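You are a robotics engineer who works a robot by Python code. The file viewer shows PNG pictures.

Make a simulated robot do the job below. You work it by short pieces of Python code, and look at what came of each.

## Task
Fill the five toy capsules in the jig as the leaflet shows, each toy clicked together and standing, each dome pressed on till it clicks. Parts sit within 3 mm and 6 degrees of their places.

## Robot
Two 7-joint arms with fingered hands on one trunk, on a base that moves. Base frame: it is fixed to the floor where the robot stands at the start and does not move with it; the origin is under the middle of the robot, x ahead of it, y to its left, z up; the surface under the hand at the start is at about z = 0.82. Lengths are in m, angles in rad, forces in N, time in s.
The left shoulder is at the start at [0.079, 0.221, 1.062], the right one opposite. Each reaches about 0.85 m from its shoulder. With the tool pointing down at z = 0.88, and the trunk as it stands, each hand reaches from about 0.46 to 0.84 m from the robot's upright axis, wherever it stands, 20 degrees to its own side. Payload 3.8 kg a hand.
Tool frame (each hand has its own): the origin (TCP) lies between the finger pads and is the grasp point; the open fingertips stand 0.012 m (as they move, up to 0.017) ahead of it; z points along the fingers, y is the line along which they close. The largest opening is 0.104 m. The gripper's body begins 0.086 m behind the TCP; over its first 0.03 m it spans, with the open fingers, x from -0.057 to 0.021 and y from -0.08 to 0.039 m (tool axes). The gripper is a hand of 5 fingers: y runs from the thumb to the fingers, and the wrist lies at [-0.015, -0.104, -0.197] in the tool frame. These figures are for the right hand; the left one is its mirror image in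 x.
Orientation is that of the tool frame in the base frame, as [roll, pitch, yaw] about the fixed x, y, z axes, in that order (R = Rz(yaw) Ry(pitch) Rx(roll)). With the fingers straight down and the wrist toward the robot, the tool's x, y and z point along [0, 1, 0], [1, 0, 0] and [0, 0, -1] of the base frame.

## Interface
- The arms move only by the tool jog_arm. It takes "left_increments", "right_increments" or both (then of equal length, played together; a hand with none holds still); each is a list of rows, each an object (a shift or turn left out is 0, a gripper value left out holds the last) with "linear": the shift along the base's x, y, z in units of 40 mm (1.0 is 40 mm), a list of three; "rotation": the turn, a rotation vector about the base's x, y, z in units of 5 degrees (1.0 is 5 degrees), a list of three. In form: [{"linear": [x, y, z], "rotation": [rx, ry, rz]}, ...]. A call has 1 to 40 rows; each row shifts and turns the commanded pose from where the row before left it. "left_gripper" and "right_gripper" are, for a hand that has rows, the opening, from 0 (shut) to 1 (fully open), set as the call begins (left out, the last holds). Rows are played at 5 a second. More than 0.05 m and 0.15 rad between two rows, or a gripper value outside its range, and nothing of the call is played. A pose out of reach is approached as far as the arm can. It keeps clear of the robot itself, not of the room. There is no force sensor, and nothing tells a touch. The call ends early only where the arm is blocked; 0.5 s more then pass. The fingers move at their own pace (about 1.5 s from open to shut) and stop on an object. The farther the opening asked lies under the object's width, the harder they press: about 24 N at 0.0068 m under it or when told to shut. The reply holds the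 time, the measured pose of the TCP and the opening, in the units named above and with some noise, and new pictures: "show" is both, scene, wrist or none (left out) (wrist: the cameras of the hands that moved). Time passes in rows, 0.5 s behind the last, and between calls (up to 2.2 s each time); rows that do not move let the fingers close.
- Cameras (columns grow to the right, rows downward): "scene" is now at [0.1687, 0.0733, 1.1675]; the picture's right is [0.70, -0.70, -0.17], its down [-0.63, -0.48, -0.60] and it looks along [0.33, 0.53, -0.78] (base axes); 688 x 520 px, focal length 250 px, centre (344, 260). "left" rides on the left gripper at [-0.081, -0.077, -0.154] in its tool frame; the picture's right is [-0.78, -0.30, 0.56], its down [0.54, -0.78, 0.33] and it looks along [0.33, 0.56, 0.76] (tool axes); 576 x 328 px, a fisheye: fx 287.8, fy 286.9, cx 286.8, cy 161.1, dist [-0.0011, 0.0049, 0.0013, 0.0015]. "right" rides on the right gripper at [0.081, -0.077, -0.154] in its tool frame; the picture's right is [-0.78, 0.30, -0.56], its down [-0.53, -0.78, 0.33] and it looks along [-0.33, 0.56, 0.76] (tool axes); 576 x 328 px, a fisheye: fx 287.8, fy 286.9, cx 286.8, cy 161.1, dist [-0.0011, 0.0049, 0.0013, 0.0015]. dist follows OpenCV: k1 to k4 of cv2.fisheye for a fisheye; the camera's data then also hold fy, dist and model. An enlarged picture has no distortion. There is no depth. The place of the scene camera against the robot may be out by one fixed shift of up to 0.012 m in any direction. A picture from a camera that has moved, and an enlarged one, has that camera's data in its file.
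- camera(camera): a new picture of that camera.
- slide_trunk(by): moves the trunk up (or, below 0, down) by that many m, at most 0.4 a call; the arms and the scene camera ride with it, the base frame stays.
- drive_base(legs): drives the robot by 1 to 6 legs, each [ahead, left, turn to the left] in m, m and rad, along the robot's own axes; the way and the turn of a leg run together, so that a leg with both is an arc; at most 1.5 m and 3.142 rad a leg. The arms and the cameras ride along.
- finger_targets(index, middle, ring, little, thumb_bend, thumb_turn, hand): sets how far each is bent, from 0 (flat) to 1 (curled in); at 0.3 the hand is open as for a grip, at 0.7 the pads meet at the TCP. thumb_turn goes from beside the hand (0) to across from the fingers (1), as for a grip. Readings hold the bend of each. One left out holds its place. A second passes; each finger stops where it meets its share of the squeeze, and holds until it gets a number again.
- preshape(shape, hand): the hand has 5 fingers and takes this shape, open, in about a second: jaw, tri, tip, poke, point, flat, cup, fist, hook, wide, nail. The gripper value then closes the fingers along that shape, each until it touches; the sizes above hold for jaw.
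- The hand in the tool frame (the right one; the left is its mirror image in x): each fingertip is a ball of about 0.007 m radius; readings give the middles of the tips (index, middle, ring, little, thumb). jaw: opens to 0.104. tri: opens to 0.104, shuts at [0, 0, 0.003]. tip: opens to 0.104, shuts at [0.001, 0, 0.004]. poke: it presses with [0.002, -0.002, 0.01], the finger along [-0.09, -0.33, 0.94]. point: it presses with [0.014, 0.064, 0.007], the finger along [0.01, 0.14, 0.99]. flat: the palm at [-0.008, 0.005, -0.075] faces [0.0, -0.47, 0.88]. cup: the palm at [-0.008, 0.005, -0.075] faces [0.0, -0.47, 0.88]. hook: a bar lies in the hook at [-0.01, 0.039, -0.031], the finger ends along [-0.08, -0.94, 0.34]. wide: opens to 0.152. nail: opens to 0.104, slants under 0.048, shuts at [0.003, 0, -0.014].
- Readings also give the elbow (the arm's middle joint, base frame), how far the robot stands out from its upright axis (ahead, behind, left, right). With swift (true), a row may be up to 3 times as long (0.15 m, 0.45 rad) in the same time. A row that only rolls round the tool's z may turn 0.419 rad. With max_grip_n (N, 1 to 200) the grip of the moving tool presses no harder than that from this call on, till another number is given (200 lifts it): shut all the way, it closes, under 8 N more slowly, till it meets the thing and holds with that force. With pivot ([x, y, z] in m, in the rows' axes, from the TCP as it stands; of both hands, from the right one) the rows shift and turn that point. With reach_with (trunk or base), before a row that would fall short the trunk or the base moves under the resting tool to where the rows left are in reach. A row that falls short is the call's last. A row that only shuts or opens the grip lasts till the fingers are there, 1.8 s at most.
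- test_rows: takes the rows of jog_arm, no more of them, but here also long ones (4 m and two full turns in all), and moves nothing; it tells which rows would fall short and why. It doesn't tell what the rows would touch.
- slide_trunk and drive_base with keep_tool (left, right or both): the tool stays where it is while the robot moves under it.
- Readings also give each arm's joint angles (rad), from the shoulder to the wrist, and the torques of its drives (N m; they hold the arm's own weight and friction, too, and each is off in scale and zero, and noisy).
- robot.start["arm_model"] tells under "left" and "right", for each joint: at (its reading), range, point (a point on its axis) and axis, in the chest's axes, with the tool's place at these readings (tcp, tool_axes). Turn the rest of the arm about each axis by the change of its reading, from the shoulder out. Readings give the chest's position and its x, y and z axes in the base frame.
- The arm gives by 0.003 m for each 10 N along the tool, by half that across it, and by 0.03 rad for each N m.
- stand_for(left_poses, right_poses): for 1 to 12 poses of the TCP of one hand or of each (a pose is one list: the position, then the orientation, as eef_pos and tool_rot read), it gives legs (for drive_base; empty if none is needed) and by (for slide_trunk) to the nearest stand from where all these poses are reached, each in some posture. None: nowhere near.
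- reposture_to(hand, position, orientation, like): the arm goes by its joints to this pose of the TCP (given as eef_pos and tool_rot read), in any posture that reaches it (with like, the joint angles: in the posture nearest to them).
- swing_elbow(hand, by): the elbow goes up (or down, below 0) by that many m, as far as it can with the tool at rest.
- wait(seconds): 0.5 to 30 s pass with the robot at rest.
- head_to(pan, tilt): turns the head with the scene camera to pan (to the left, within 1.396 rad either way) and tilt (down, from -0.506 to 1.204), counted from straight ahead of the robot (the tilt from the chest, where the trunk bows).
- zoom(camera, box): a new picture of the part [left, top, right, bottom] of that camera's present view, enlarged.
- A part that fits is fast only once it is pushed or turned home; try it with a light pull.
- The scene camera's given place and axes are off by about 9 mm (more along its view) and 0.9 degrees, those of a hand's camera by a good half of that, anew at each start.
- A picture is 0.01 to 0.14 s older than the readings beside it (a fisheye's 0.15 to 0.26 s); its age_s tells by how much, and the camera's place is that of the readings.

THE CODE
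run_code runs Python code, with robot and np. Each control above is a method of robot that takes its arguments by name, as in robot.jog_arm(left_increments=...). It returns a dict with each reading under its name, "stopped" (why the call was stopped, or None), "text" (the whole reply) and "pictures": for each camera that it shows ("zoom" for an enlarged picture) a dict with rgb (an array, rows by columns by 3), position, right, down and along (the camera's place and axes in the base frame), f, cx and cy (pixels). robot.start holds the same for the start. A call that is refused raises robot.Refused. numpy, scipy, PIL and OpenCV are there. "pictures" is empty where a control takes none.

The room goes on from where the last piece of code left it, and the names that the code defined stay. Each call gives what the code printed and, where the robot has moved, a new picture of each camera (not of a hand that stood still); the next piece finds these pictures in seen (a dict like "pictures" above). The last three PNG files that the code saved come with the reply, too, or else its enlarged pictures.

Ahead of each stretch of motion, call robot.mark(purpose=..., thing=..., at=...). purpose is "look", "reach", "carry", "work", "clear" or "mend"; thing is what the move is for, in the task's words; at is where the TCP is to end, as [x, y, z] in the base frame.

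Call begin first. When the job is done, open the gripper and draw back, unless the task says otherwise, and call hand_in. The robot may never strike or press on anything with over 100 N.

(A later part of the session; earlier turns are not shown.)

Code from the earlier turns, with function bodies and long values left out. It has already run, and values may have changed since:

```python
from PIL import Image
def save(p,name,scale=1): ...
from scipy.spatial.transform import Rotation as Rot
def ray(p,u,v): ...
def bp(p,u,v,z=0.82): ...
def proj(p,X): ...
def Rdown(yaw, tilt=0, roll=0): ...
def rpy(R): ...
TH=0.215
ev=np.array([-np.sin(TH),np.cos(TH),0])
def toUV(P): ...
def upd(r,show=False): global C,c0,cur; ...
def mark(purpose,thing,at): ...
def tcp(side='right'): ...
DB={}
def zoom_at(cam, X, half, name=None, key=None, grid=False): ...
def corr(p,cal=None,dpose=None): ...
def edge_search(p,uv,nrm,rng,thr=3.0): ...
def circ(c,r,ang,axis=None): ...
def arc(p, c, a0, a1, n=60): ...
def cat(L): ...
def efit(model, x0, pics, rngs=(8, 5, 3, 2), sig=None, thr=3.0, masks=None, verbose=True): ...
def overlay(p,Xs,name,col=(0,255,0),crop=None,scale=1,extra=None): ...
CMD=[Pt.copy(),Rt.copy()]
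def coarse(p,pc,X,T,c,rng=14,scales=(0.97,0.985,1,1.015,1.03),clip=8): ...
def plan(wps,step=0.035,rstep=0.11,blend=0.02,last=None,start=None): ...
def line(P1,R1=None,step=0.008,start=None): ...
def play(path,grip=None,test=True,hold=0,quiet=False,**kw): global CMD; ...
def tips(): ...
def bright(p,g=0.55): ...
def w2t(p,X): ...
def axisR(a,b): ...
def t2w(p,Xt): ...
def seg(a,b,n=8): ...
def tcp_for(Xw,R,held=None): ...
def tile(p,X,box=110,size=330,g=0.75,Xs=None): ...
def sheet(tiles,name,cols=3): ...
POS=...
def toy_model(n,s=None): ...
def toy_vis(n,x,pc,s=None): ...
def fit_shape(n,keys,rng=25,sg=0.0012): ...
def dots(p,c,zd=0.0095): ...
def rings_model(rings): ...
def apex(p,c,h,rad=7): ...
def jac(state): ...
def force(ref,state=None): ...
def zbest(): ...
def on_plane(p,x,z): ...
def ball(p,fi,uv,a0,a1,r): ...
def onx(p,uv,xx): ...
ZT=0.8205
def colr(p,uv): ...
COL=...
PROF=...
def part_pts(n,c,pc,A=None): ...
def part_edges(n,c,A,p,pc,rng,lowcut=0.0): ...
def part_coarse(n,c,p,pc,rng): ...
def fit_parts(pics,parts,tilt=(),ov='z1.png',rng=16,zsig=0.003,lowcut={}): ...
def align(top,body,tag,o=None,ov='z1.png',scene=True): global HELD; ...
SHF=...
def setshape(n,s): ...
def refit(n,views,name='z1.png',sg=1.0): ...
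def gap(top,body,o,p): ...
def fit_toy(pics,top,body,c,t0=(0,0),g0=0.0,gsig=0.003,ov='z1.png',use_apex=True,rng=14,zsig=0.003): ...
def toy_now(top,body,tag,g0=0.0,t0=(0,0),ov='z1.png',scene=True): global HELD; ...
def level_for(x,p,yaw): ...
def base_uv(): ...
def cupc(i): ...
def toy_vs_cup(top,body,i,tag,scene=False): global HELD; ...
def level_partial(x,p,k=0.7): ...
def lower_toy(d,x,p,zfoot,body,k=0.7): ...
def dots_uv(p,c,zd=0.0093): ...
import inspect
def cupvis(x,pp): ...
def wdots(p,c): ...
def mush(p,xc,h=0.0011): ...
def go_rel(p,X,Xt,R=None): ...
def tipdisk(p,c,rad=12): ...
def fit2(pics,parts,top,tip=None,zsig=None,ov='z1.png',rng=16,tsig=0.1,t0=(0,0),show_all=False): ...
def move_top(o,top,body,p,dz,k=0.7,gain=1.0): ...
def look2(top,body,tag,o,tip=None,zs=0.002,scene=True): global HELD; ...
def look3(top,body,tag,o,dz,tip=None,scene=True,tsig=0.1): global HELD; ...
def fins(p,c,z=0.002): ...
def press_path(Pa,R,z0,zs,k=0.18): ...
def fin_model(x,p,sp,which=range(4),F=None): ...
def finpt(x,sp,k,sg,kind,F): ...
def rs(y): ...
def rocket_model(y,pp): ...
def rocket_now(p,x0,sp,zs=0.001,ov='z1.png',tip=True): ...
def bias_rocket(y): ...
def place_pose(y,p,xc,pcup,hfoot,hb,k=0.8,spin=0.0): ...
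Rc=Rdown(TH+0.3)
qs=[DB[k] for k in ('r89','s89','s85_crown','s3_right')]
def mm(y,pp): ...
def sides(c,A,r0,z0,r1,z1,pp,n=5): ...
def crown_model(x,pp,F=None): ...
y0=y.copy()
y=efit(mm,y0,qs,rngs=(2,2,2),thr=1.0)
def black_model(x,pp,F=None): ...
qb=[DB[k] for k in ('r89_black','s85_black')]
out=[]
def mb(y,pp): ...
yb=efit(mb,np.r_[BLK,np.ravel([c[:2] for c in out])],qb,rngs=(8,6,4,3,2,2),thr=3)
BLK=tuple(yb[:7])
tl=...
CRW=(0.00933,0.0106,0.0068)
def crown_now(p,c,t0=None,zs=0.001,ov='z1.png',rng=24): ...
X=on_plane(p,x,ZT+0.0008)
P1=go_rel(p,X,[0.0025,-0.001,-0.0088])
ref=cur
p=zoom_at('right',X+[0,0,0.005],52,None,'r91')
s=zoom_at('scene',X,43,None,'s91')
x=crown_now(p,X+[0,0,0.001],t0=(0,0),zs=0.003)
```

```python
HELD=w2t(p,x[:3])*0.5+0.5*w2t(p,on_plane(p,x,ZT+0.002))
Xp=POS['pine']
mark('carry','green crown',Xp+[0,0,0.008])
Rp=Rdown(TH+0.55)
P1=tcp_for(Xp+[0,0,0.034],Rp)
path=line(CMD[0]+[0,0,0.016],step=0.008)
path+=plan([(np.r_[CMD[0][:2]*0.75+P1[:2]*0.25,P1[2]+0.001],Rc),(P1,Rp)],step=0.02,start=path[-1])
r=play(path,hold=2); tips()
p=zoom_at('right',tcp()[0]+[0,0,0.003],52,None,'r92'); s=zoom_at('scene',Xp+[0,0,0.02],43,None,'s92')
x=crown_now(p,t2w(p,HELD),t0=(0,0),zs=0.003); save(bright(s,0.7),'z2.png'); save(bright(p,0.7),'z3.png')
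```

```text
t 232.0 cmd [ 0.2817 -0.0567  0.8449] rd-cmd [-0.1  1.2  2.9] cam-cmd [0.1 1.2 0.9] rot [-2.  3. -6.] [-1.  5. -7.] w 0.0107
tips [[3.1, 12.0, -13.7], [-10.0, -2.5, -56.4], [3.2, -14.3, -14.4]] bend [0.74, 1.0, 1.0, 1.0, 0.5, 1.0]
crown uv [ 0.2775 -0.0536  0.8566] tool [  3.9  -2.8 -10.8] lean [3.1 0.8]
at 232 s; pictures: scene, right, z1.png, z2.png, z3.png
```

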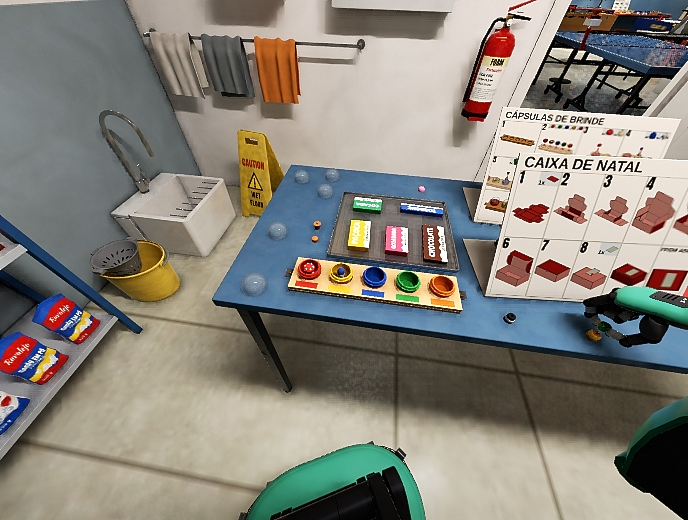

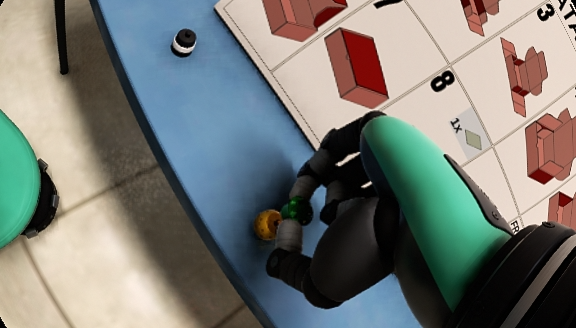

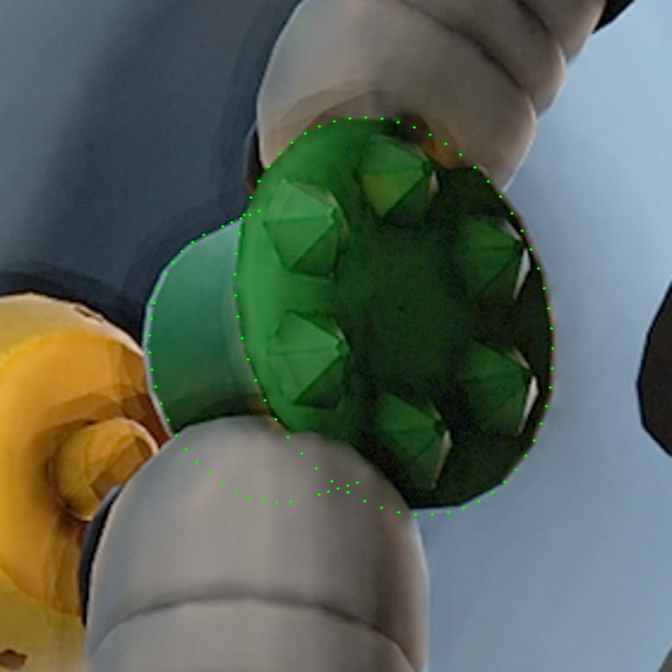

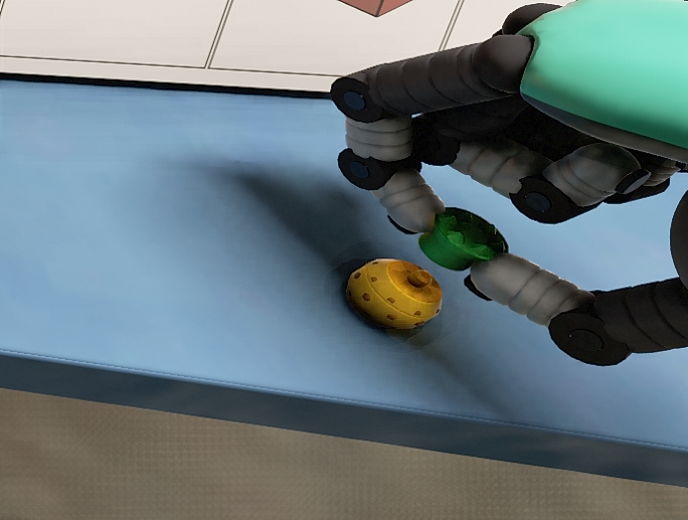

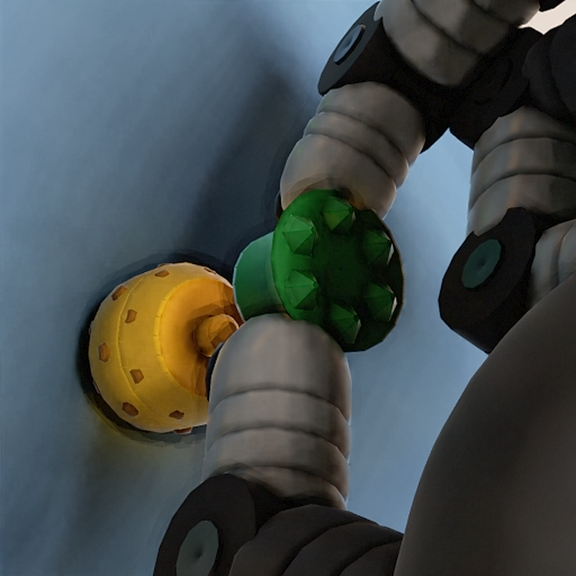

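```python
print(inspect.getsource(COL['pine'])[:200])
COL['pine']=lambda c:(c[:,0]>2.0*c[:,2])&(c[:,0]>c[:,1])
SHF['pine']=([8,11.5,4.5,11.5,10.5,7.6,17],lambda s:[(s[0],0),(s[1],s[2]),(s[3],s[4]),(s[5],s[6])],lambda s:[(s[5],s[6],-90,90,30)])
setshape('pine',SHF['pine'][0])
cs=refit('pine',[('r92',Xp),('s92',Xp+ev*0.004),('s85_pine',Xp+ev*0.004),('s3_right',Xp+ev*0.002)],name='z1.png',sg=1.5)
print([toUV(c) for c in cs])
im=Image.open('z1.png'); im.resize((int(im.width*1.3),int(im.height*1.3))).save('z1.png')
```

```text
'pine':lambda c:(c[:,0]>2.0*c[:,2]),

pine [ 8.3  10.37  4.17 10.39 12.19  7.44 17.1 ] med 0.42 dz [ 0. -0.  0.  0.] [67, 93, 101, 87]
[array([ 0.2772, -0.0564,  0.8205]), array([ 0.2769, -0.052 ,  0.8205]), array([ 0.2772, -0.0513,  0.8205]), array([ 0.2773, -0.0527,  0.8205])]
at 232 s; pictures: z1.png
```

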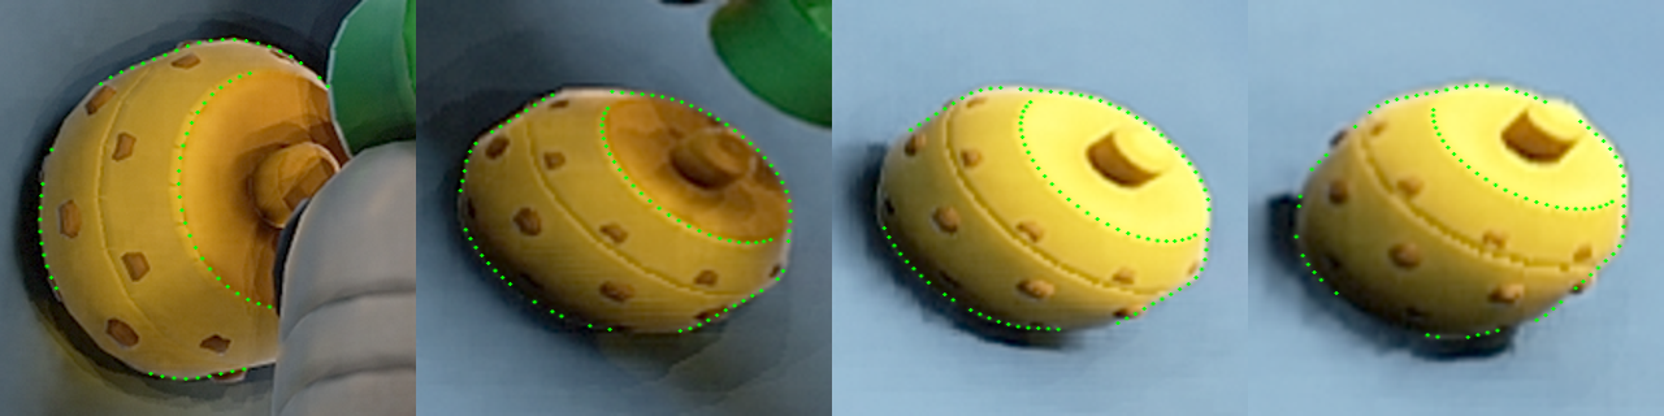

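```python
MODEL={'crown':crown_model,'black':black_model}
PROF['crown']=[(7.0,0),(9.33,10.6)]; PROF['black']=[(9.34,0),(7.4,16.8)]
_pp0,_pe0,_pc0=part_pts,part_edges,part_coarse
def part_pts(n,c,pc,A=None):
    if n not in MODEL: return _pp0(n,c,pc,A)
    A=np.eye(3) if A is None else A; X,T=MODEL[n](np.r_[c,Rot.from_matrix(A).as_rotvec()[:2]],pc); return (X-c)@A,T@A
def part_edges(n,c,A,p,pc,rng,lowcut=0.0):
    if n not in MODEL: return _pe0(n,c,A,p,pc,rng,lowcut)
    X,T=part_pts(n,c,pc,A); W=X@A.T+c; uv=proj(pc,W); t=proj(pc,W+1e-4*T@A.T)-uv; t/=np.linalg.norm(t,axis=1)[:,None]+1e-12; nn=np.c_[-t[:,1],t[:,0]]
    m,ok,g=edge_search(p,uv,nn,rng,1.5)
    if n=='crown': ok&=COL[n](colr(p,m-nn*2.5))|COL[n](colr(p,m+nn*2.5))
    return X[ok],m[ok],nn[ok]
def part_coarse(n,c,p,pc,rng):
    if n not in MODEL: return _pc0(n,c,p,pc,rng)
    sc,cu,_=coarse(p,pc,*MODEL[n](np.r_[c,0,0],pc),c,rng if p['cam']=='right' else 16,(1,),clip=5); o_,d_=ray(pc,*cu); return o_+d_*np.linalg.norm(c-o_),sc
COL['crown']=lambda c:(c[:,1]>1.35*c[:,0])&(c[:,1]>1.05*c[:,2])
def crown_model(x,pp,F=None):
    rt,h,rb=F if F is not None else CRW; c=np.array(x[:3]); A=axisR(*x[3:5]) if len(x)>3 else np.eye(3); n=A[:,2]
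    return cat([circ(c+n*h,rt,arc(pp,c,0,354,60),A),circ(c,rb,arc(pp,c,-75,75,36),A)])
MODEL['crown']=crown_model; CRW=(0.00936,0.0106,0.0069)
o=fit2([p,s],{'crown':x[:3],'pine':cs[0]},'crown',None,zsig={'crown':0.003,'pine':0.001},t0=x[3:5])
```

```text
crown pts [63, 79] uv [ 0.2785 -0.0539  0.8553] tool [ 3.2 -2.  -9.5] lean uv [2.8 0.6]
pine pts [68, 93] uv [ 0.2771 -0.0564  0.8208] tool [ 1.7 -4.4 25. ]
  med px 0.43 shift [-1.   5.9  1.2]
  top - body mm [ 1.45  2.54 34.52]
at 232 s; pictures: z1.png
```

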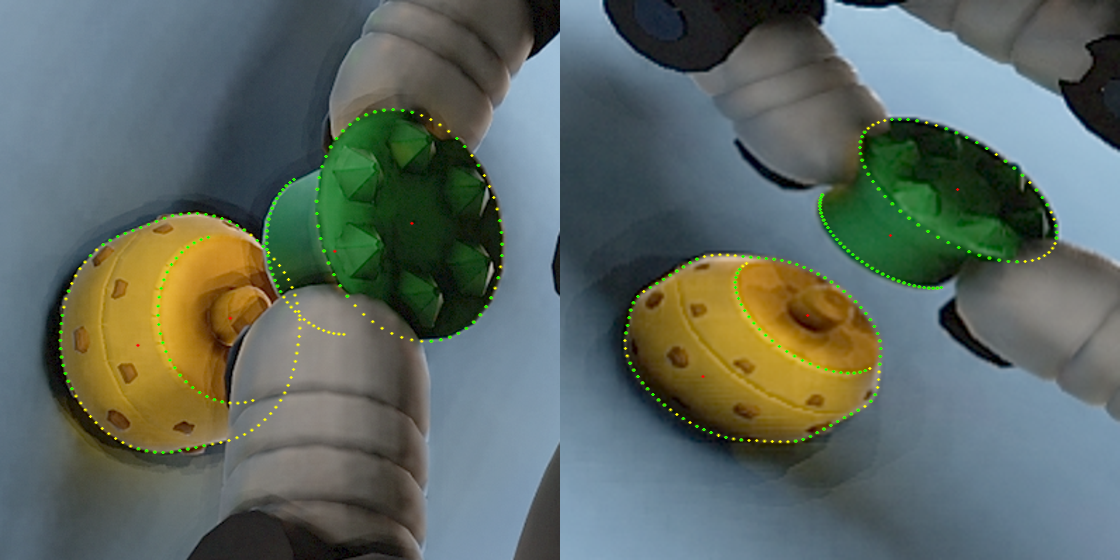

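```python
HELD=w2t(p,o['crown'][:3])
P1,R1=move_top(o,'crown','pine',p,0.0232,0.8)
r=play([(np.r_[(CMD[0]+(P1-CMD[0])*min(1,k*1.5))[:2],(CMD[0]+(P1-CMD[0])*k)[2]],R1) for k in (0.4,0.75,0.93,1.0)],hold=2); tips()
o,p=look3('crown','pine','93',o,0.0232)
```

```text
t 233.3 cmd [ 0.2806 -0.0592  0.8337] rd-cmd [0.1 0.8 2.9] cam-cmd [ 1.5 -0.1  2. ] rot [ 2.  9. -8.] [ 0.  7. -6.] w 0.0108
tips [[3.3, 11.3, -14.2], [-10.0, -2.5, -56.4], [2.5, -13.6, -15.0]] bend [0.74, 1.0, 1.0, 1.0, 0.5, 1.0]
crown pts [62, 73] uv [ 0.2785 -0.0578  0.8457] tool [  3.  -2. -10.] lean uv [-0.7 -0.6]
pine pts [35, 64] uv [ 0.2786 -0.0575  0.8213] tool [ 3.4 -2.6 14.3]
  med px 0.4 shift [-5.3 11.5  5.2]
  top - body mm [-0.08 -0.3  24.36]
at 233 s; pictures: scene, right, z1.png
```

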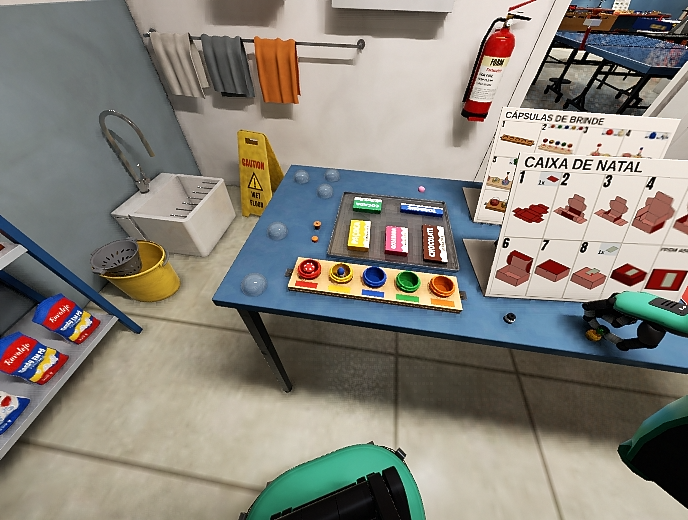

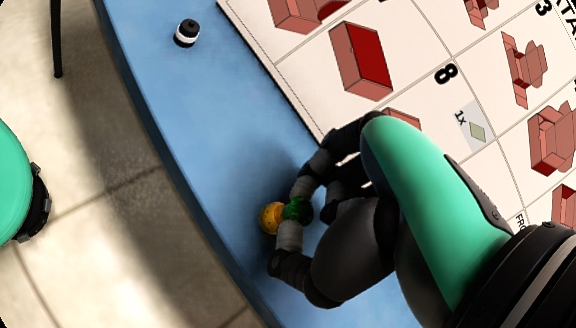

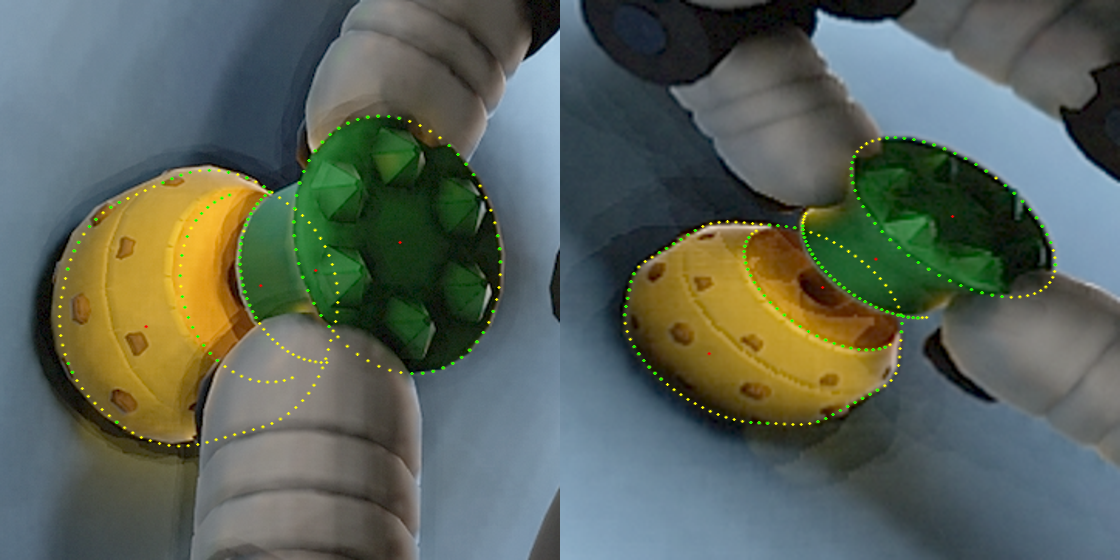

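```python
p,s=DB['r93'],DB['s93']
def refit2(p,s,top,body,o,dz,tip=None,dxy=(0,0)):
    cn=[part_coarse(top,o[top][:3],q,corr(q),16 if q is p else 9)[0] for q in (p,s)]
    return fit2([p,s],{top:o[top][:3],body:o[top][:3]-[0,0,dz]},top,tip,init={body:[c-np.r_[dxy,dz] for c in cn]},t0=o[top][3:5])
o2=fit2([p,s],{'crown':o['crown'][:3],'pine':o['pine'][:3]},'crown',None,t0=o['crown'][3:5],ov='z2.png')
o3=refit2(p,s,'crown','pine',o,0.0252)
```

```text
crown pts [63, 74] uv [ 0.2784 -0.0578  0.8457] tool [  3.1  -2.  -10.1] lean uv [-0.8 -0.7]
pine pts [54, 68] uv [ 0.2778 -0.0568  0.8219] tool [ 4.5 -2.9 13.7]
  med px 0.3 shift [-2.9  8.2  2. ]
  top - body mm [ 0.63 -1.01 23.89]
crown pts [62, 74] uv [ 0.2784 -0.0578  0.8457] tool [  3.1  -2.  -10.1] lean uv [-0.8 -0.7]
pine pts [54, 68] uv [ 0.2778 -0.0568  0.8218] tool [ 4.5 -2.8 13.8]
  med px 0.3 shift [-2.8  8.1  1.9]
  top - body mm [ 0.63 -1.   23.91]
at 233 s; pictures: z2.png, z1.png
```

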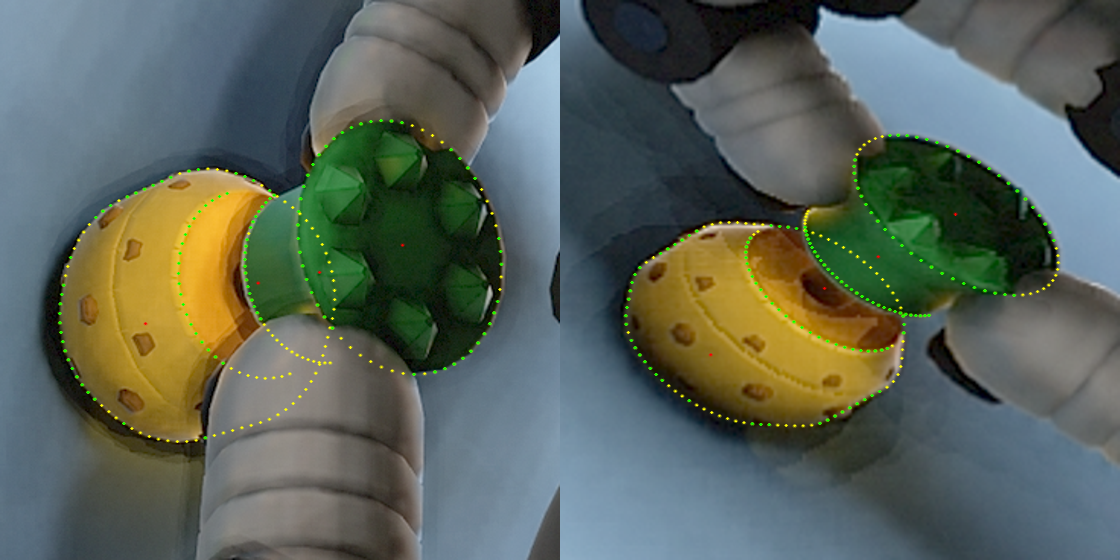

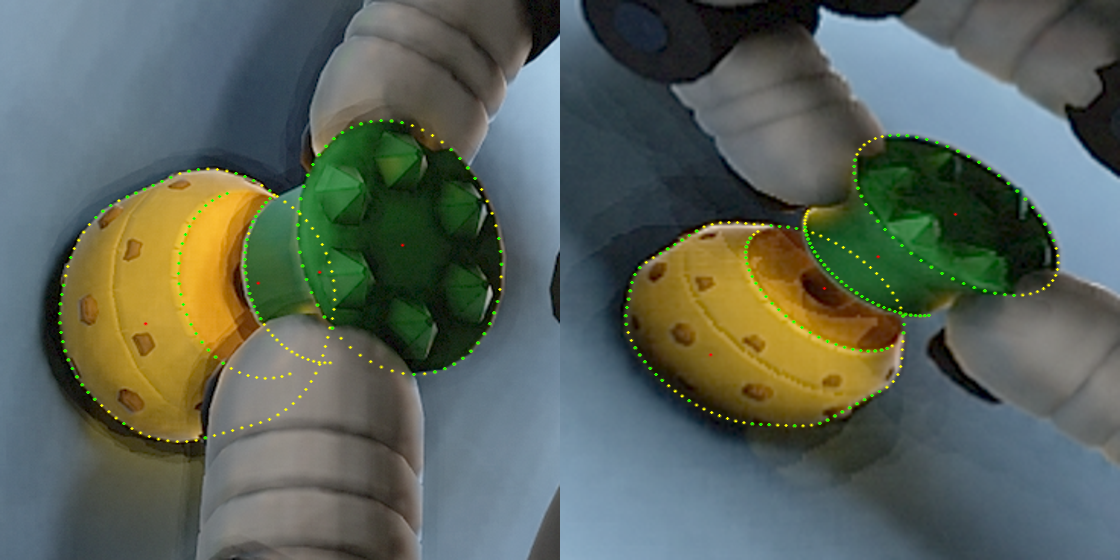

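```python
o=o3; HELD=w2t(p,o['crown'][:3])
P1,R1=move_top(o,'crown','pine',p,0.0217,0.0,gain=0.8)
r=play([(CMD[0]+(P1-CMD[0])*k,R1) for k in (0.6,1.0)],hold=2)
o,p=look3('crown','pine','94',o,0.0217)
o=fit2([p,DB['s94']],{'crown':o['crown'][:3],'pine':o['pine'][:3]},'crown',None,t0=o['crown'][3:5])
```

```text
t 234.2 cmd [ 0.2801 -0.0584  0.8315] rd-cmd [-0.1  0.9  2.3] cam-cmd [0.3 0.6 1.7] rot [ 2.  9. -8.] [-0.  6. -7.] w 0.0108
crown pts [62, 78] uv [ 0.2767 -0.0562  0.8432] tool [  3.2  -2.  -10.1] lean uv [-0.9 -1. ]
pine pts [48, 77] uv [ 0.2768 -0.0564  0.8226] tool [ 3.2 -2.7 10.5]
  med px 0.34 shift [-1.8  7.4  1.1]
  top - body mm [-0.    0.16 20.63]
crown pts [63, 78] uv [ 0.2767 -0.0562  0.8432] tool [  3.2  -2.  -10.1] lean uv [-0.9 -1. ]
pine pts [48, 75] uv [ 0.2767 -0.0564  0.8226] tool [ 3.2 -2.7 10.5]
  med px 0.34 shift [-2.   7.7  1.3]
  top - body mm [-0.    0.16 20.6 ]
at 234 s; pictures: scene, right, z1.png
```

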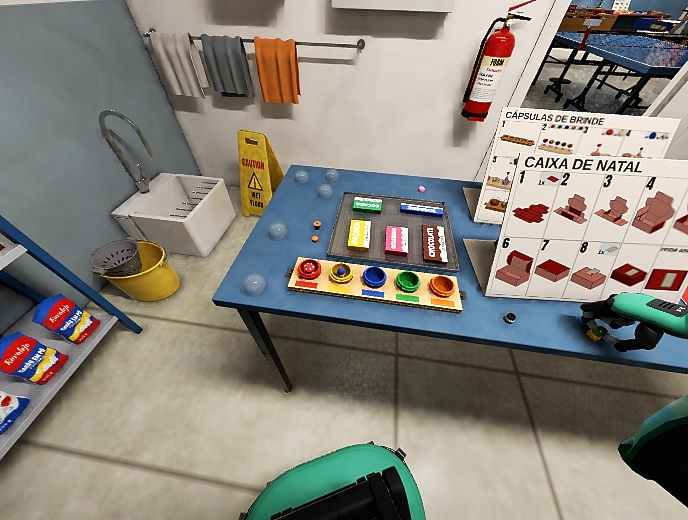

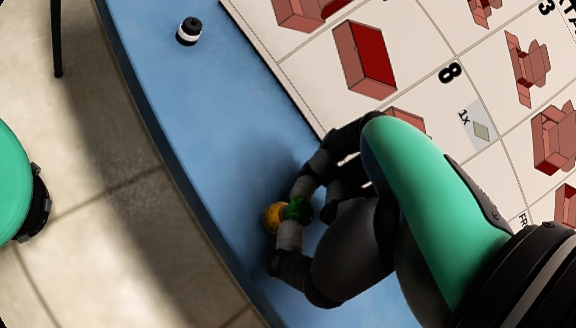

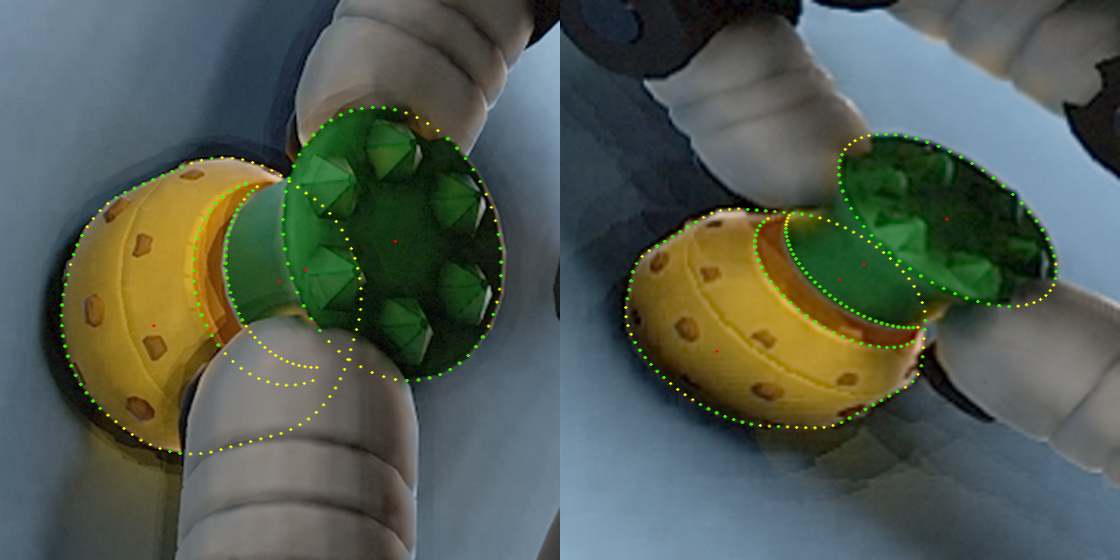

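```python
HELD=w2t(p,o['crown'][:3])
mark('work','green crown',CMD[0]-[0,0,0.006])
ref=cur; Pa=CMD[0].copy(); Ra=CMD[1]
r=play([(Pa-[0,0,z],Ra) for z in (0.0015,0.003,0.0045,0.006)],hold=2); force(ref); tips()
o,p=look3('crown','pine','95',o,0.0175)
save(bright(p,0.6),'z2.png')
```

```text
t 235.5 cmd [ 0.2801 -0.0584  0.8255] rd-cmd [1.6 2.1 4.2] cam-cmd [-0.3  0.7  3.1] rot [ 1.  8. -8.] [-1.  7. -6.] w 0.0112
dtau [-0.83 -2.62 -0.95  0.09 -0.15 -0.24 -0.03] force on hand N [-1.1 -0.5  5.6]
tips [[3.3, 11.3, -14.2], [-10.0, -2.5, -56.4], [2.5, -13.6, -15.0]] bend [0.74, 1.0, 1.0, 1.0, 0.5, 1.0]
crown pts [63, 65] uv [ 0.2762 -0.0563  0.8393] tool [  3.   -2.  -10.8] lean uv [ 0.  -1.5]
pine pts [47, 47] uv [ 0.2764 -0.0565  0.8211] tool [ 2.8 -2.5  7.4]
  med px 0.3 shift [-1.3  8.4  2.7]
  top - body mm [-0.21  0.26 18.24]
at 236 s; pictures: scene, right, z1.png, z2.png
```

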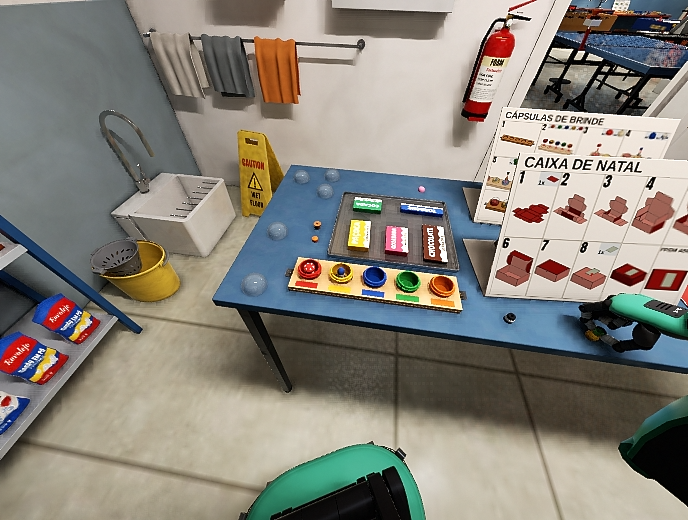

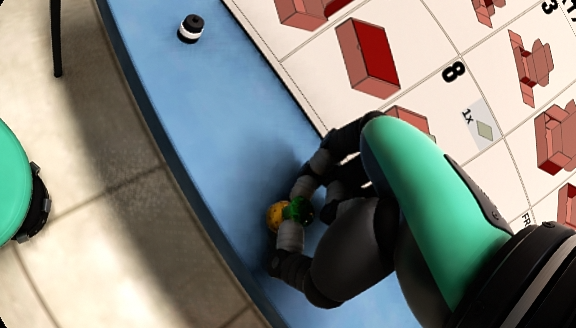

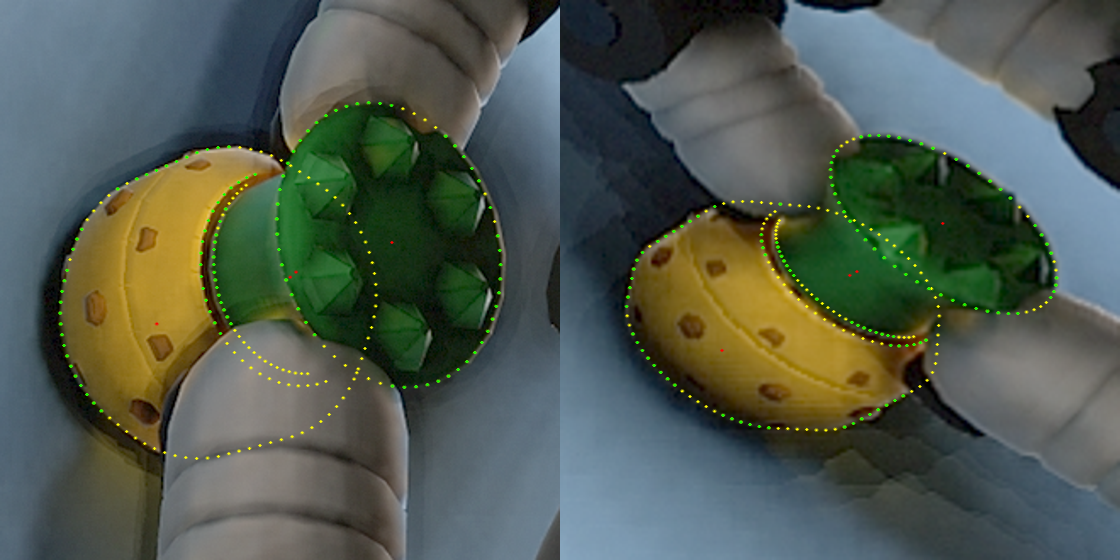

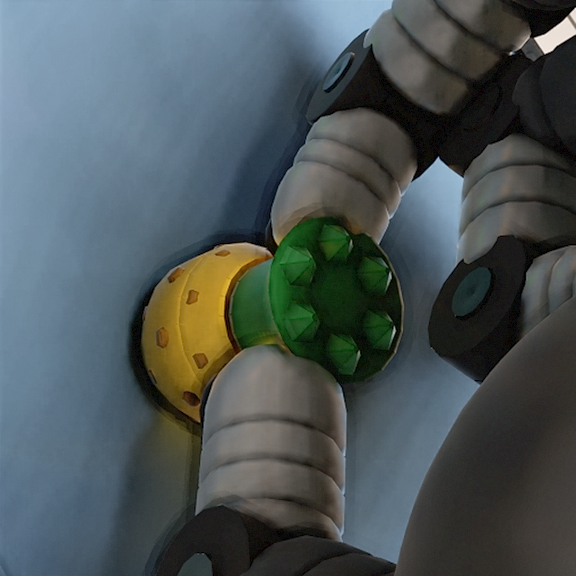

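```python
Pl=CMD[0].copy()
Ax=Pl+Ra@w2t(p,o['pine'][:3]); Ax[2]=0
Rr=Rdown(TH+0.55)
P1=Ax-Rr@np.array([0.0034,-0.0012,0.0]); P1[2]=Pl[2]+0.0205; print(toUV(Pl),toUV(P1))
r=play([(Pl+[0,0,0.001],Ra),(Pl+[0,0,0.002],Ra),(Pl+[0,0,0.005],Ra),(np.r_[(Pl+P1)[:2]/2,Pl[2]+0.014],Rr),(P1,Rr)],grip=0.027,max_grip_n=200,quiet=True)
r=play([],grip=0.002,hold=2); tips()
p=zoom_at('right',o['crown'][:3],52,None,'r96'); s=zoom_at('scene',o['crown'][:3],43,None,'s96')
o=fit2([p,s],{'crown':o['crown'][:3],'pine':o['pine'][:3]},'crown',None,rng=24)
save(bright(p,0.6),'z2.png')
```

```text
[ 0.2801 -0.0584  0.8255] [ 0.2796 -0.0595  0.846 ]
t 238.9 cmd [ 0.2796 -0.0595  0.846 ] rd-cmd [0.6 0.8 1.9] cam-cmd [ 0.2 -0.3  0.5] rot [ 7.  4. -7.] [ 5.  4. -4.] w 0.0
tips [[4.0, 4.7, -14.2], [-8.7, -4.0, -47.9], [3.4, -6.7, -15.0]] bend [0.76, 0.93, 0.95, 0.96, 0.52, 1.0]
crown pts [53, 53] uv [ 0.2774 -0.0574  0.8395] tool [ 3.2 -0.7  7.1] lean uv [ 1.  -0.9]
pine pts [64, 55] uv [ 0.2777 -0.0576  0.8211] tool [ 2.8 -0.6 25.5]
  med px 0.33 shift [-2.1  7.   1.8]
  top - body mm [-0.33  0.16 18.37]
at 239 s; pictures: scene, right, z1.png, z2.png
```

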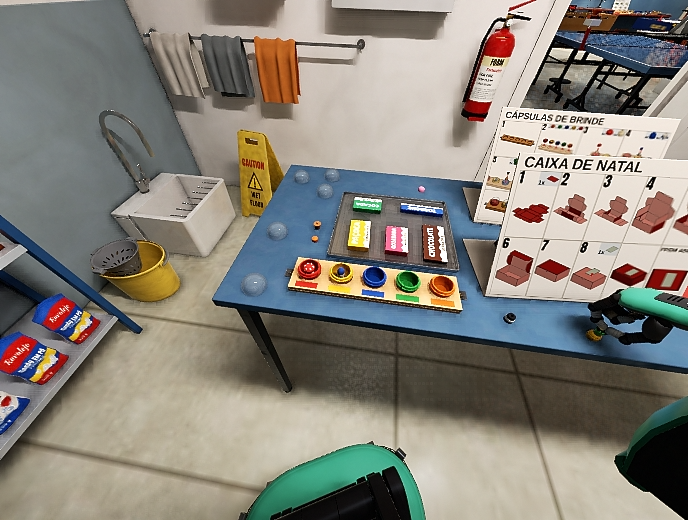

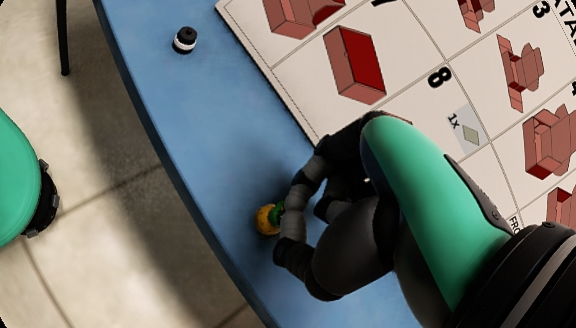

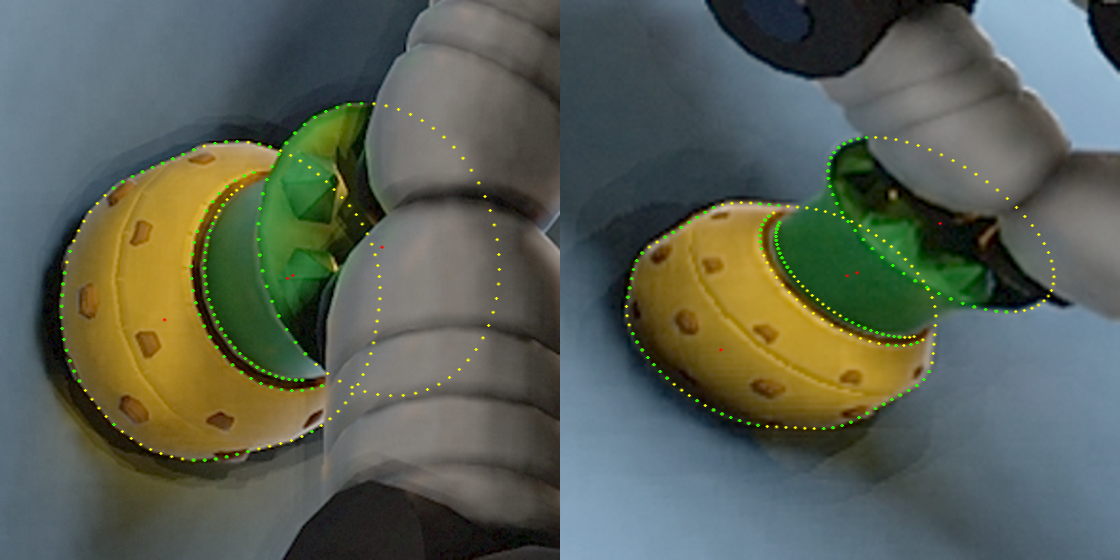

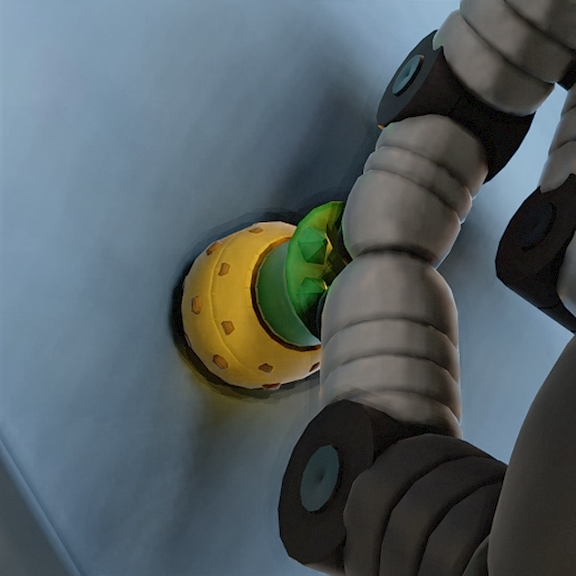

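```python
ref=cur; Pa=CMD[0].copy()
r=play(press_path(Pa,Rr,0.0045,(0.003,0.005,0.007,0.009,0.011)),hold=2); force(ref); tips()
p=zoom_at('right',o['crown'][:3],52,None,'r97'); s=zoom_at('scene',o['crown'][:3],43,None,'s97')
o=fit2([p,s],{'crown':o['crown'][:3]-[0,0,0.0005],'pine':o['pine'][:3]},'crown',None,rng=24)
```

```text
t 240.4 cmd [ 0.2786 -0.0601  0.835 ] rd-cmd [0.3 0.5 6.5] cam-cmd [1.7 1.6 6.5] rot [ 5. -1. -7.] [ 7.  1. -6.] w 0.0
dtau [-1.45 -4.66 -3.14  0.57 -0.77 -0.81 -0.15] force on hand N [ 0.2  0.4 12.3]
tips [[5.2, 3.1, -13.7], [-7.9, -2.0, -59.1], [2.2, -5.7, -14.2]] bend [0.77, 1.0, 1.0, 1.0, 0.51, 1.0]
crown pts [29, 44] uv [ 0.2782 -0.0565  0.8384] tool [ 2.8 -0.8  3. ] lean uv [ 3.  -0.5]
pine pts [59, 34] uv [ 0.2782 -0.0568  0.8213] tool [ 2.5 -1.  20.2]
  med px 0.53 shift [-0.7  3.  -1.1]
  top - body mm [-0.02  0.3  17.18]
at 240 s; pictures: scene, right, z1.png
```

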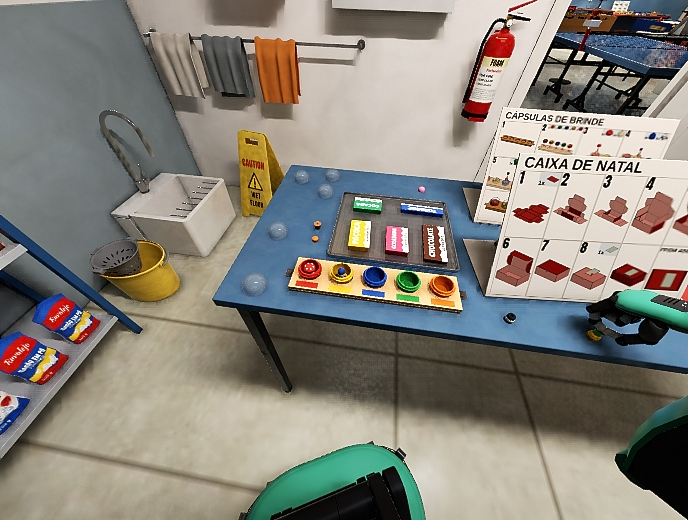

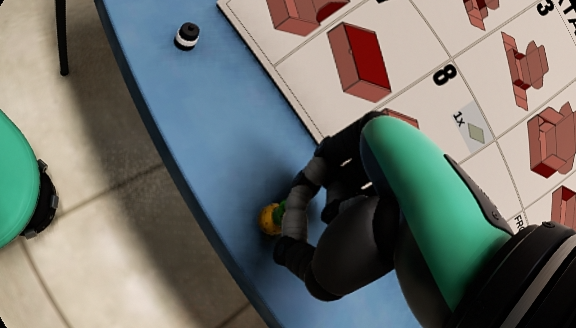

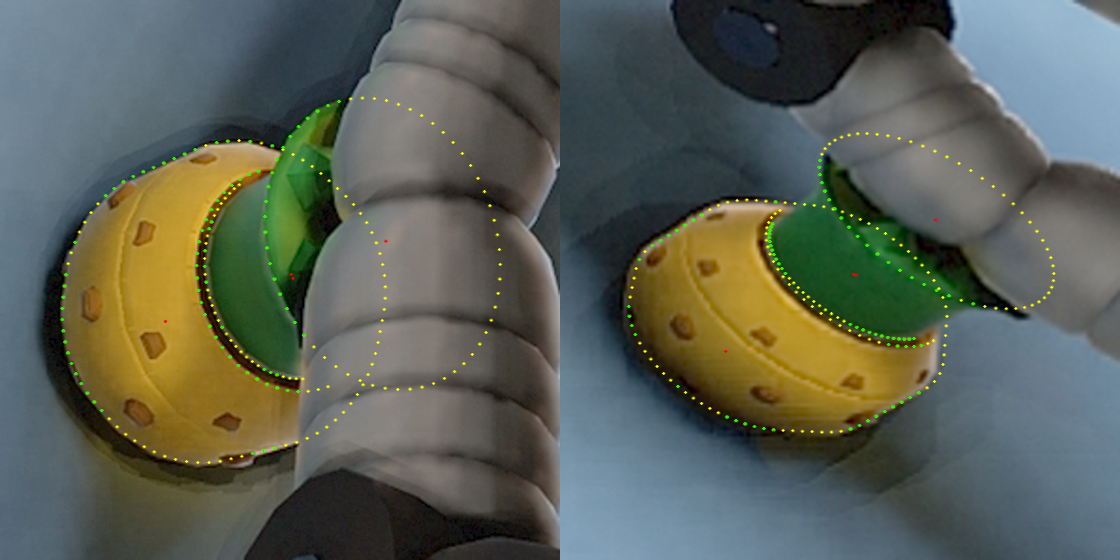

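```python
Pb=CMD[0].copy()
r=play([(Pb+Rr@np.array([0,-0.18*z,z]),Rr) for z in (0.002,0.004,0.006)],hold=2); force(ref); tips()
p=zoom_at('right',o['crown'][:3],52,None,'r98'); s=zoom_at('scene',o['crown'][:3],43,None,'s98')
def seam(keys,n,X0,name,hw=75,g=0.6,size=420):
    tl=[]
    for k in keys:
        q=DB[k]; qc=corr(q); c=part_coarse(n,X0,q,qc,24 if q['cam']=='right' else 16)[0]; u,v=proj(qc,c+[0,0,0.012])[0]; h=hw if q['cam']=='right' else hw*0.62
        tl.append(np.array(Image.fromarray(bright(q,g)['rgb']).transform((size,size),Image.EXTENT,(u-h,v-h,u+h,v+h),Image.BICUBIC)))
    sheet(tl,name,3)
seam(['r96','r97','r98','s96','s97','s98'],'pine',o['pine'][:3],'z1.png',hw=95)
```

```text
t 241.6 cmd [ 0.2777 -0.0607  0.829 ] rd-cmd [ 1.3  2.1 12.8] cam-cmd [ 0.8  1.7 12. ] rot [11. -3. -8.] [ 9. -3. -8.] w 0.0
dtau [-4.55 -8.01 -5.97  1.59 -1.55 -1.26 -0.21] force on hand N [ 3.   0.2 20.6]
tips [[5.2, 2.9, -15.3], [-7.9, -2.0, -59.1], [1.9, -6.7, -16.2]] bend [0.77, 1.0, 1.0, 1.0, 0.51, 1.0]
at 242 s; pictures: scene, z1.png
```

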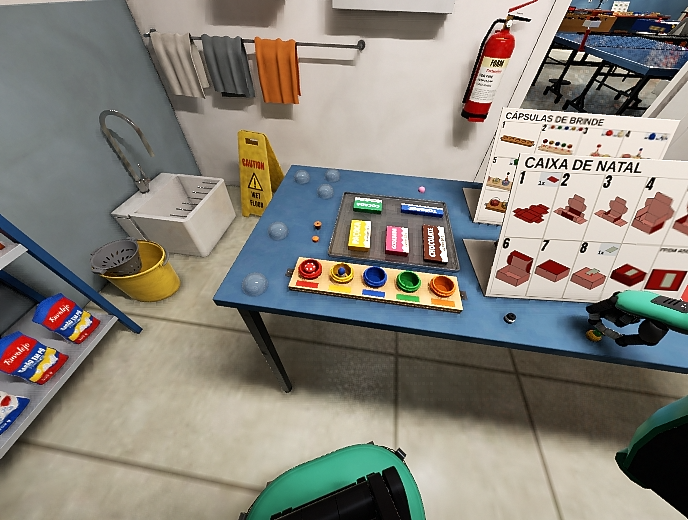

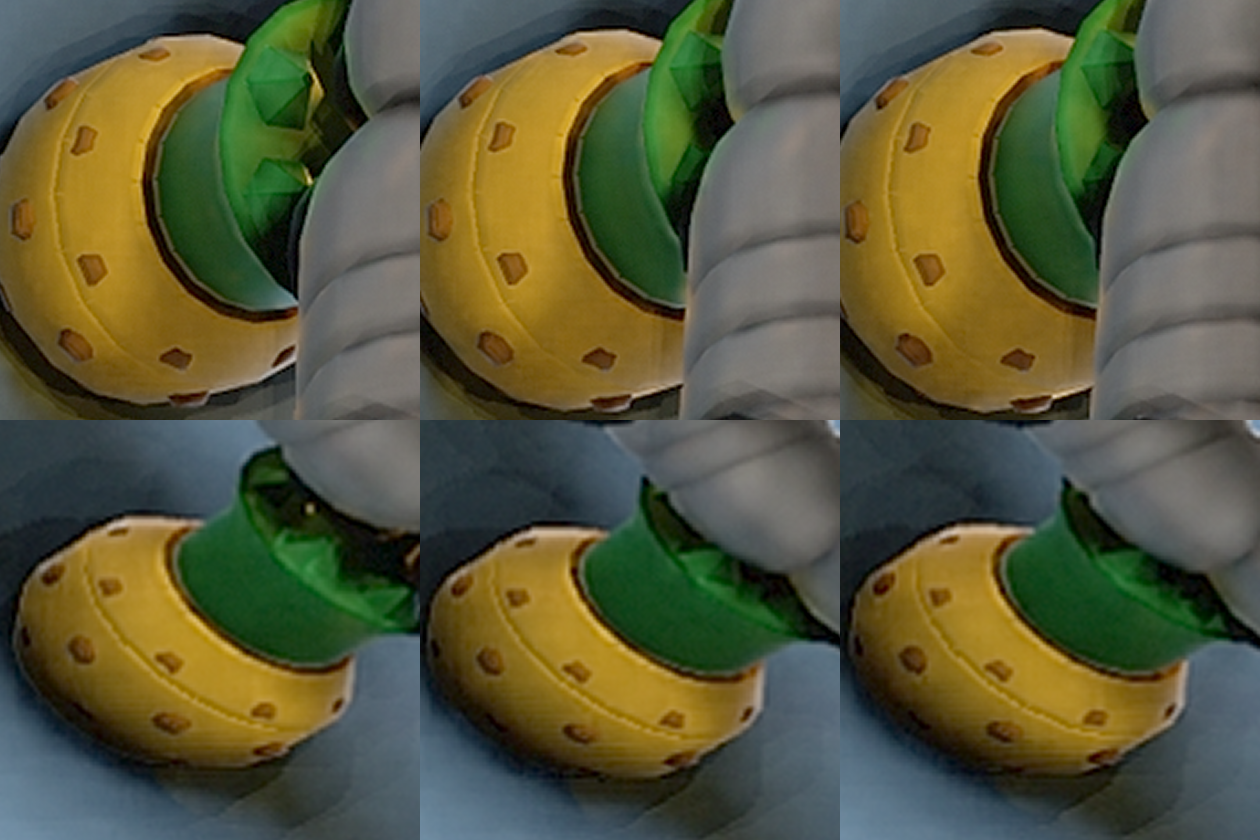

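```python
Pc=CMD[0].copy()
r=play([(Pc+Rr@np.array([0,-0.18*z,z]),Rr) for z in (0.002,0.0035)],hold=1); force(ref)
zoom_at('right',o['crown'][:3],52,None,'r99')
Pu=Pa+Rr@np.array([0.0,0,0.002])
r=play([(CMD[0]+(Pu-CMD[0])*k,Rr) for k in (0.35,0.7,1.0)],quiet=True)
mark('reach','pineapple',Pu-[0,0,0.014])
r=play([(Pu,Rr),(Pu,Rr),(Pu-[0,0,0.003],Rr),(Pu-[0,0,0.008],Rr),(Pu-[0,0,0.011],Rr)],grip=0.028,hold=2); tips()
p=zoom_at('right',o['crown'][:3],52,None,'r100'); s=zoom_at('scene',o['crown'][:3],43,None,'s100')
o=fit2([p,s],{'crown':o['crown'][:3],'pine':o['pine'][:3]},'crown',None,rng=24)
seam(['r96','r99','r100'],'pine',o['pine'][:3],'z2.png',hw=95)
```

```text
t 242.3 cmd [ 0.2771 -0.061   0.8255] rd-cmd [ 2.1  2.4 16.1] cam-cmd [ 2.8  3.3 15.2] rot [11. -6. -8.] [10. -7. -6.] w 0.0
dtau [ -5.32 -11.08  -7.21   2.33  -1.9   -1.52  -0.27] force on hand N [ 2.4 -0.6 27.6]
t 245.5 cmd [ 0.2796 -0.0595  0.833 ] rd-cmd [1.4 0.3 0.4] cam-cmd [ 1.4 -1.1  0.2] rot [-0.  5. -9.] [-2.  5. -7.] w 0.028
tips [[2.5, 21.1, -13.6], [-8.0, -3.3, -47.7], [2.4, -21.8, -15.4]] bend [0.71, 0.93, 0.95, 0.96, 0.5, 1.0]
crown pts [84, 84] uv [ 0.2773 -0.0587  0.8399] tool [ 3.5 -2.2 -6.7] lean uv [ 1.1 -0.5]
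pine pts [54, 53] uv [ 0.2776 -0.0588  0.8217] tool [ 3.3 -1.9 11.6]
  med px 0.36 shift [-2.3  7.4  1. ]
  top - body mm [-0.26  0.08 18.24]
at 246 s; pictures: scene, right, z1.png, z2.png
```

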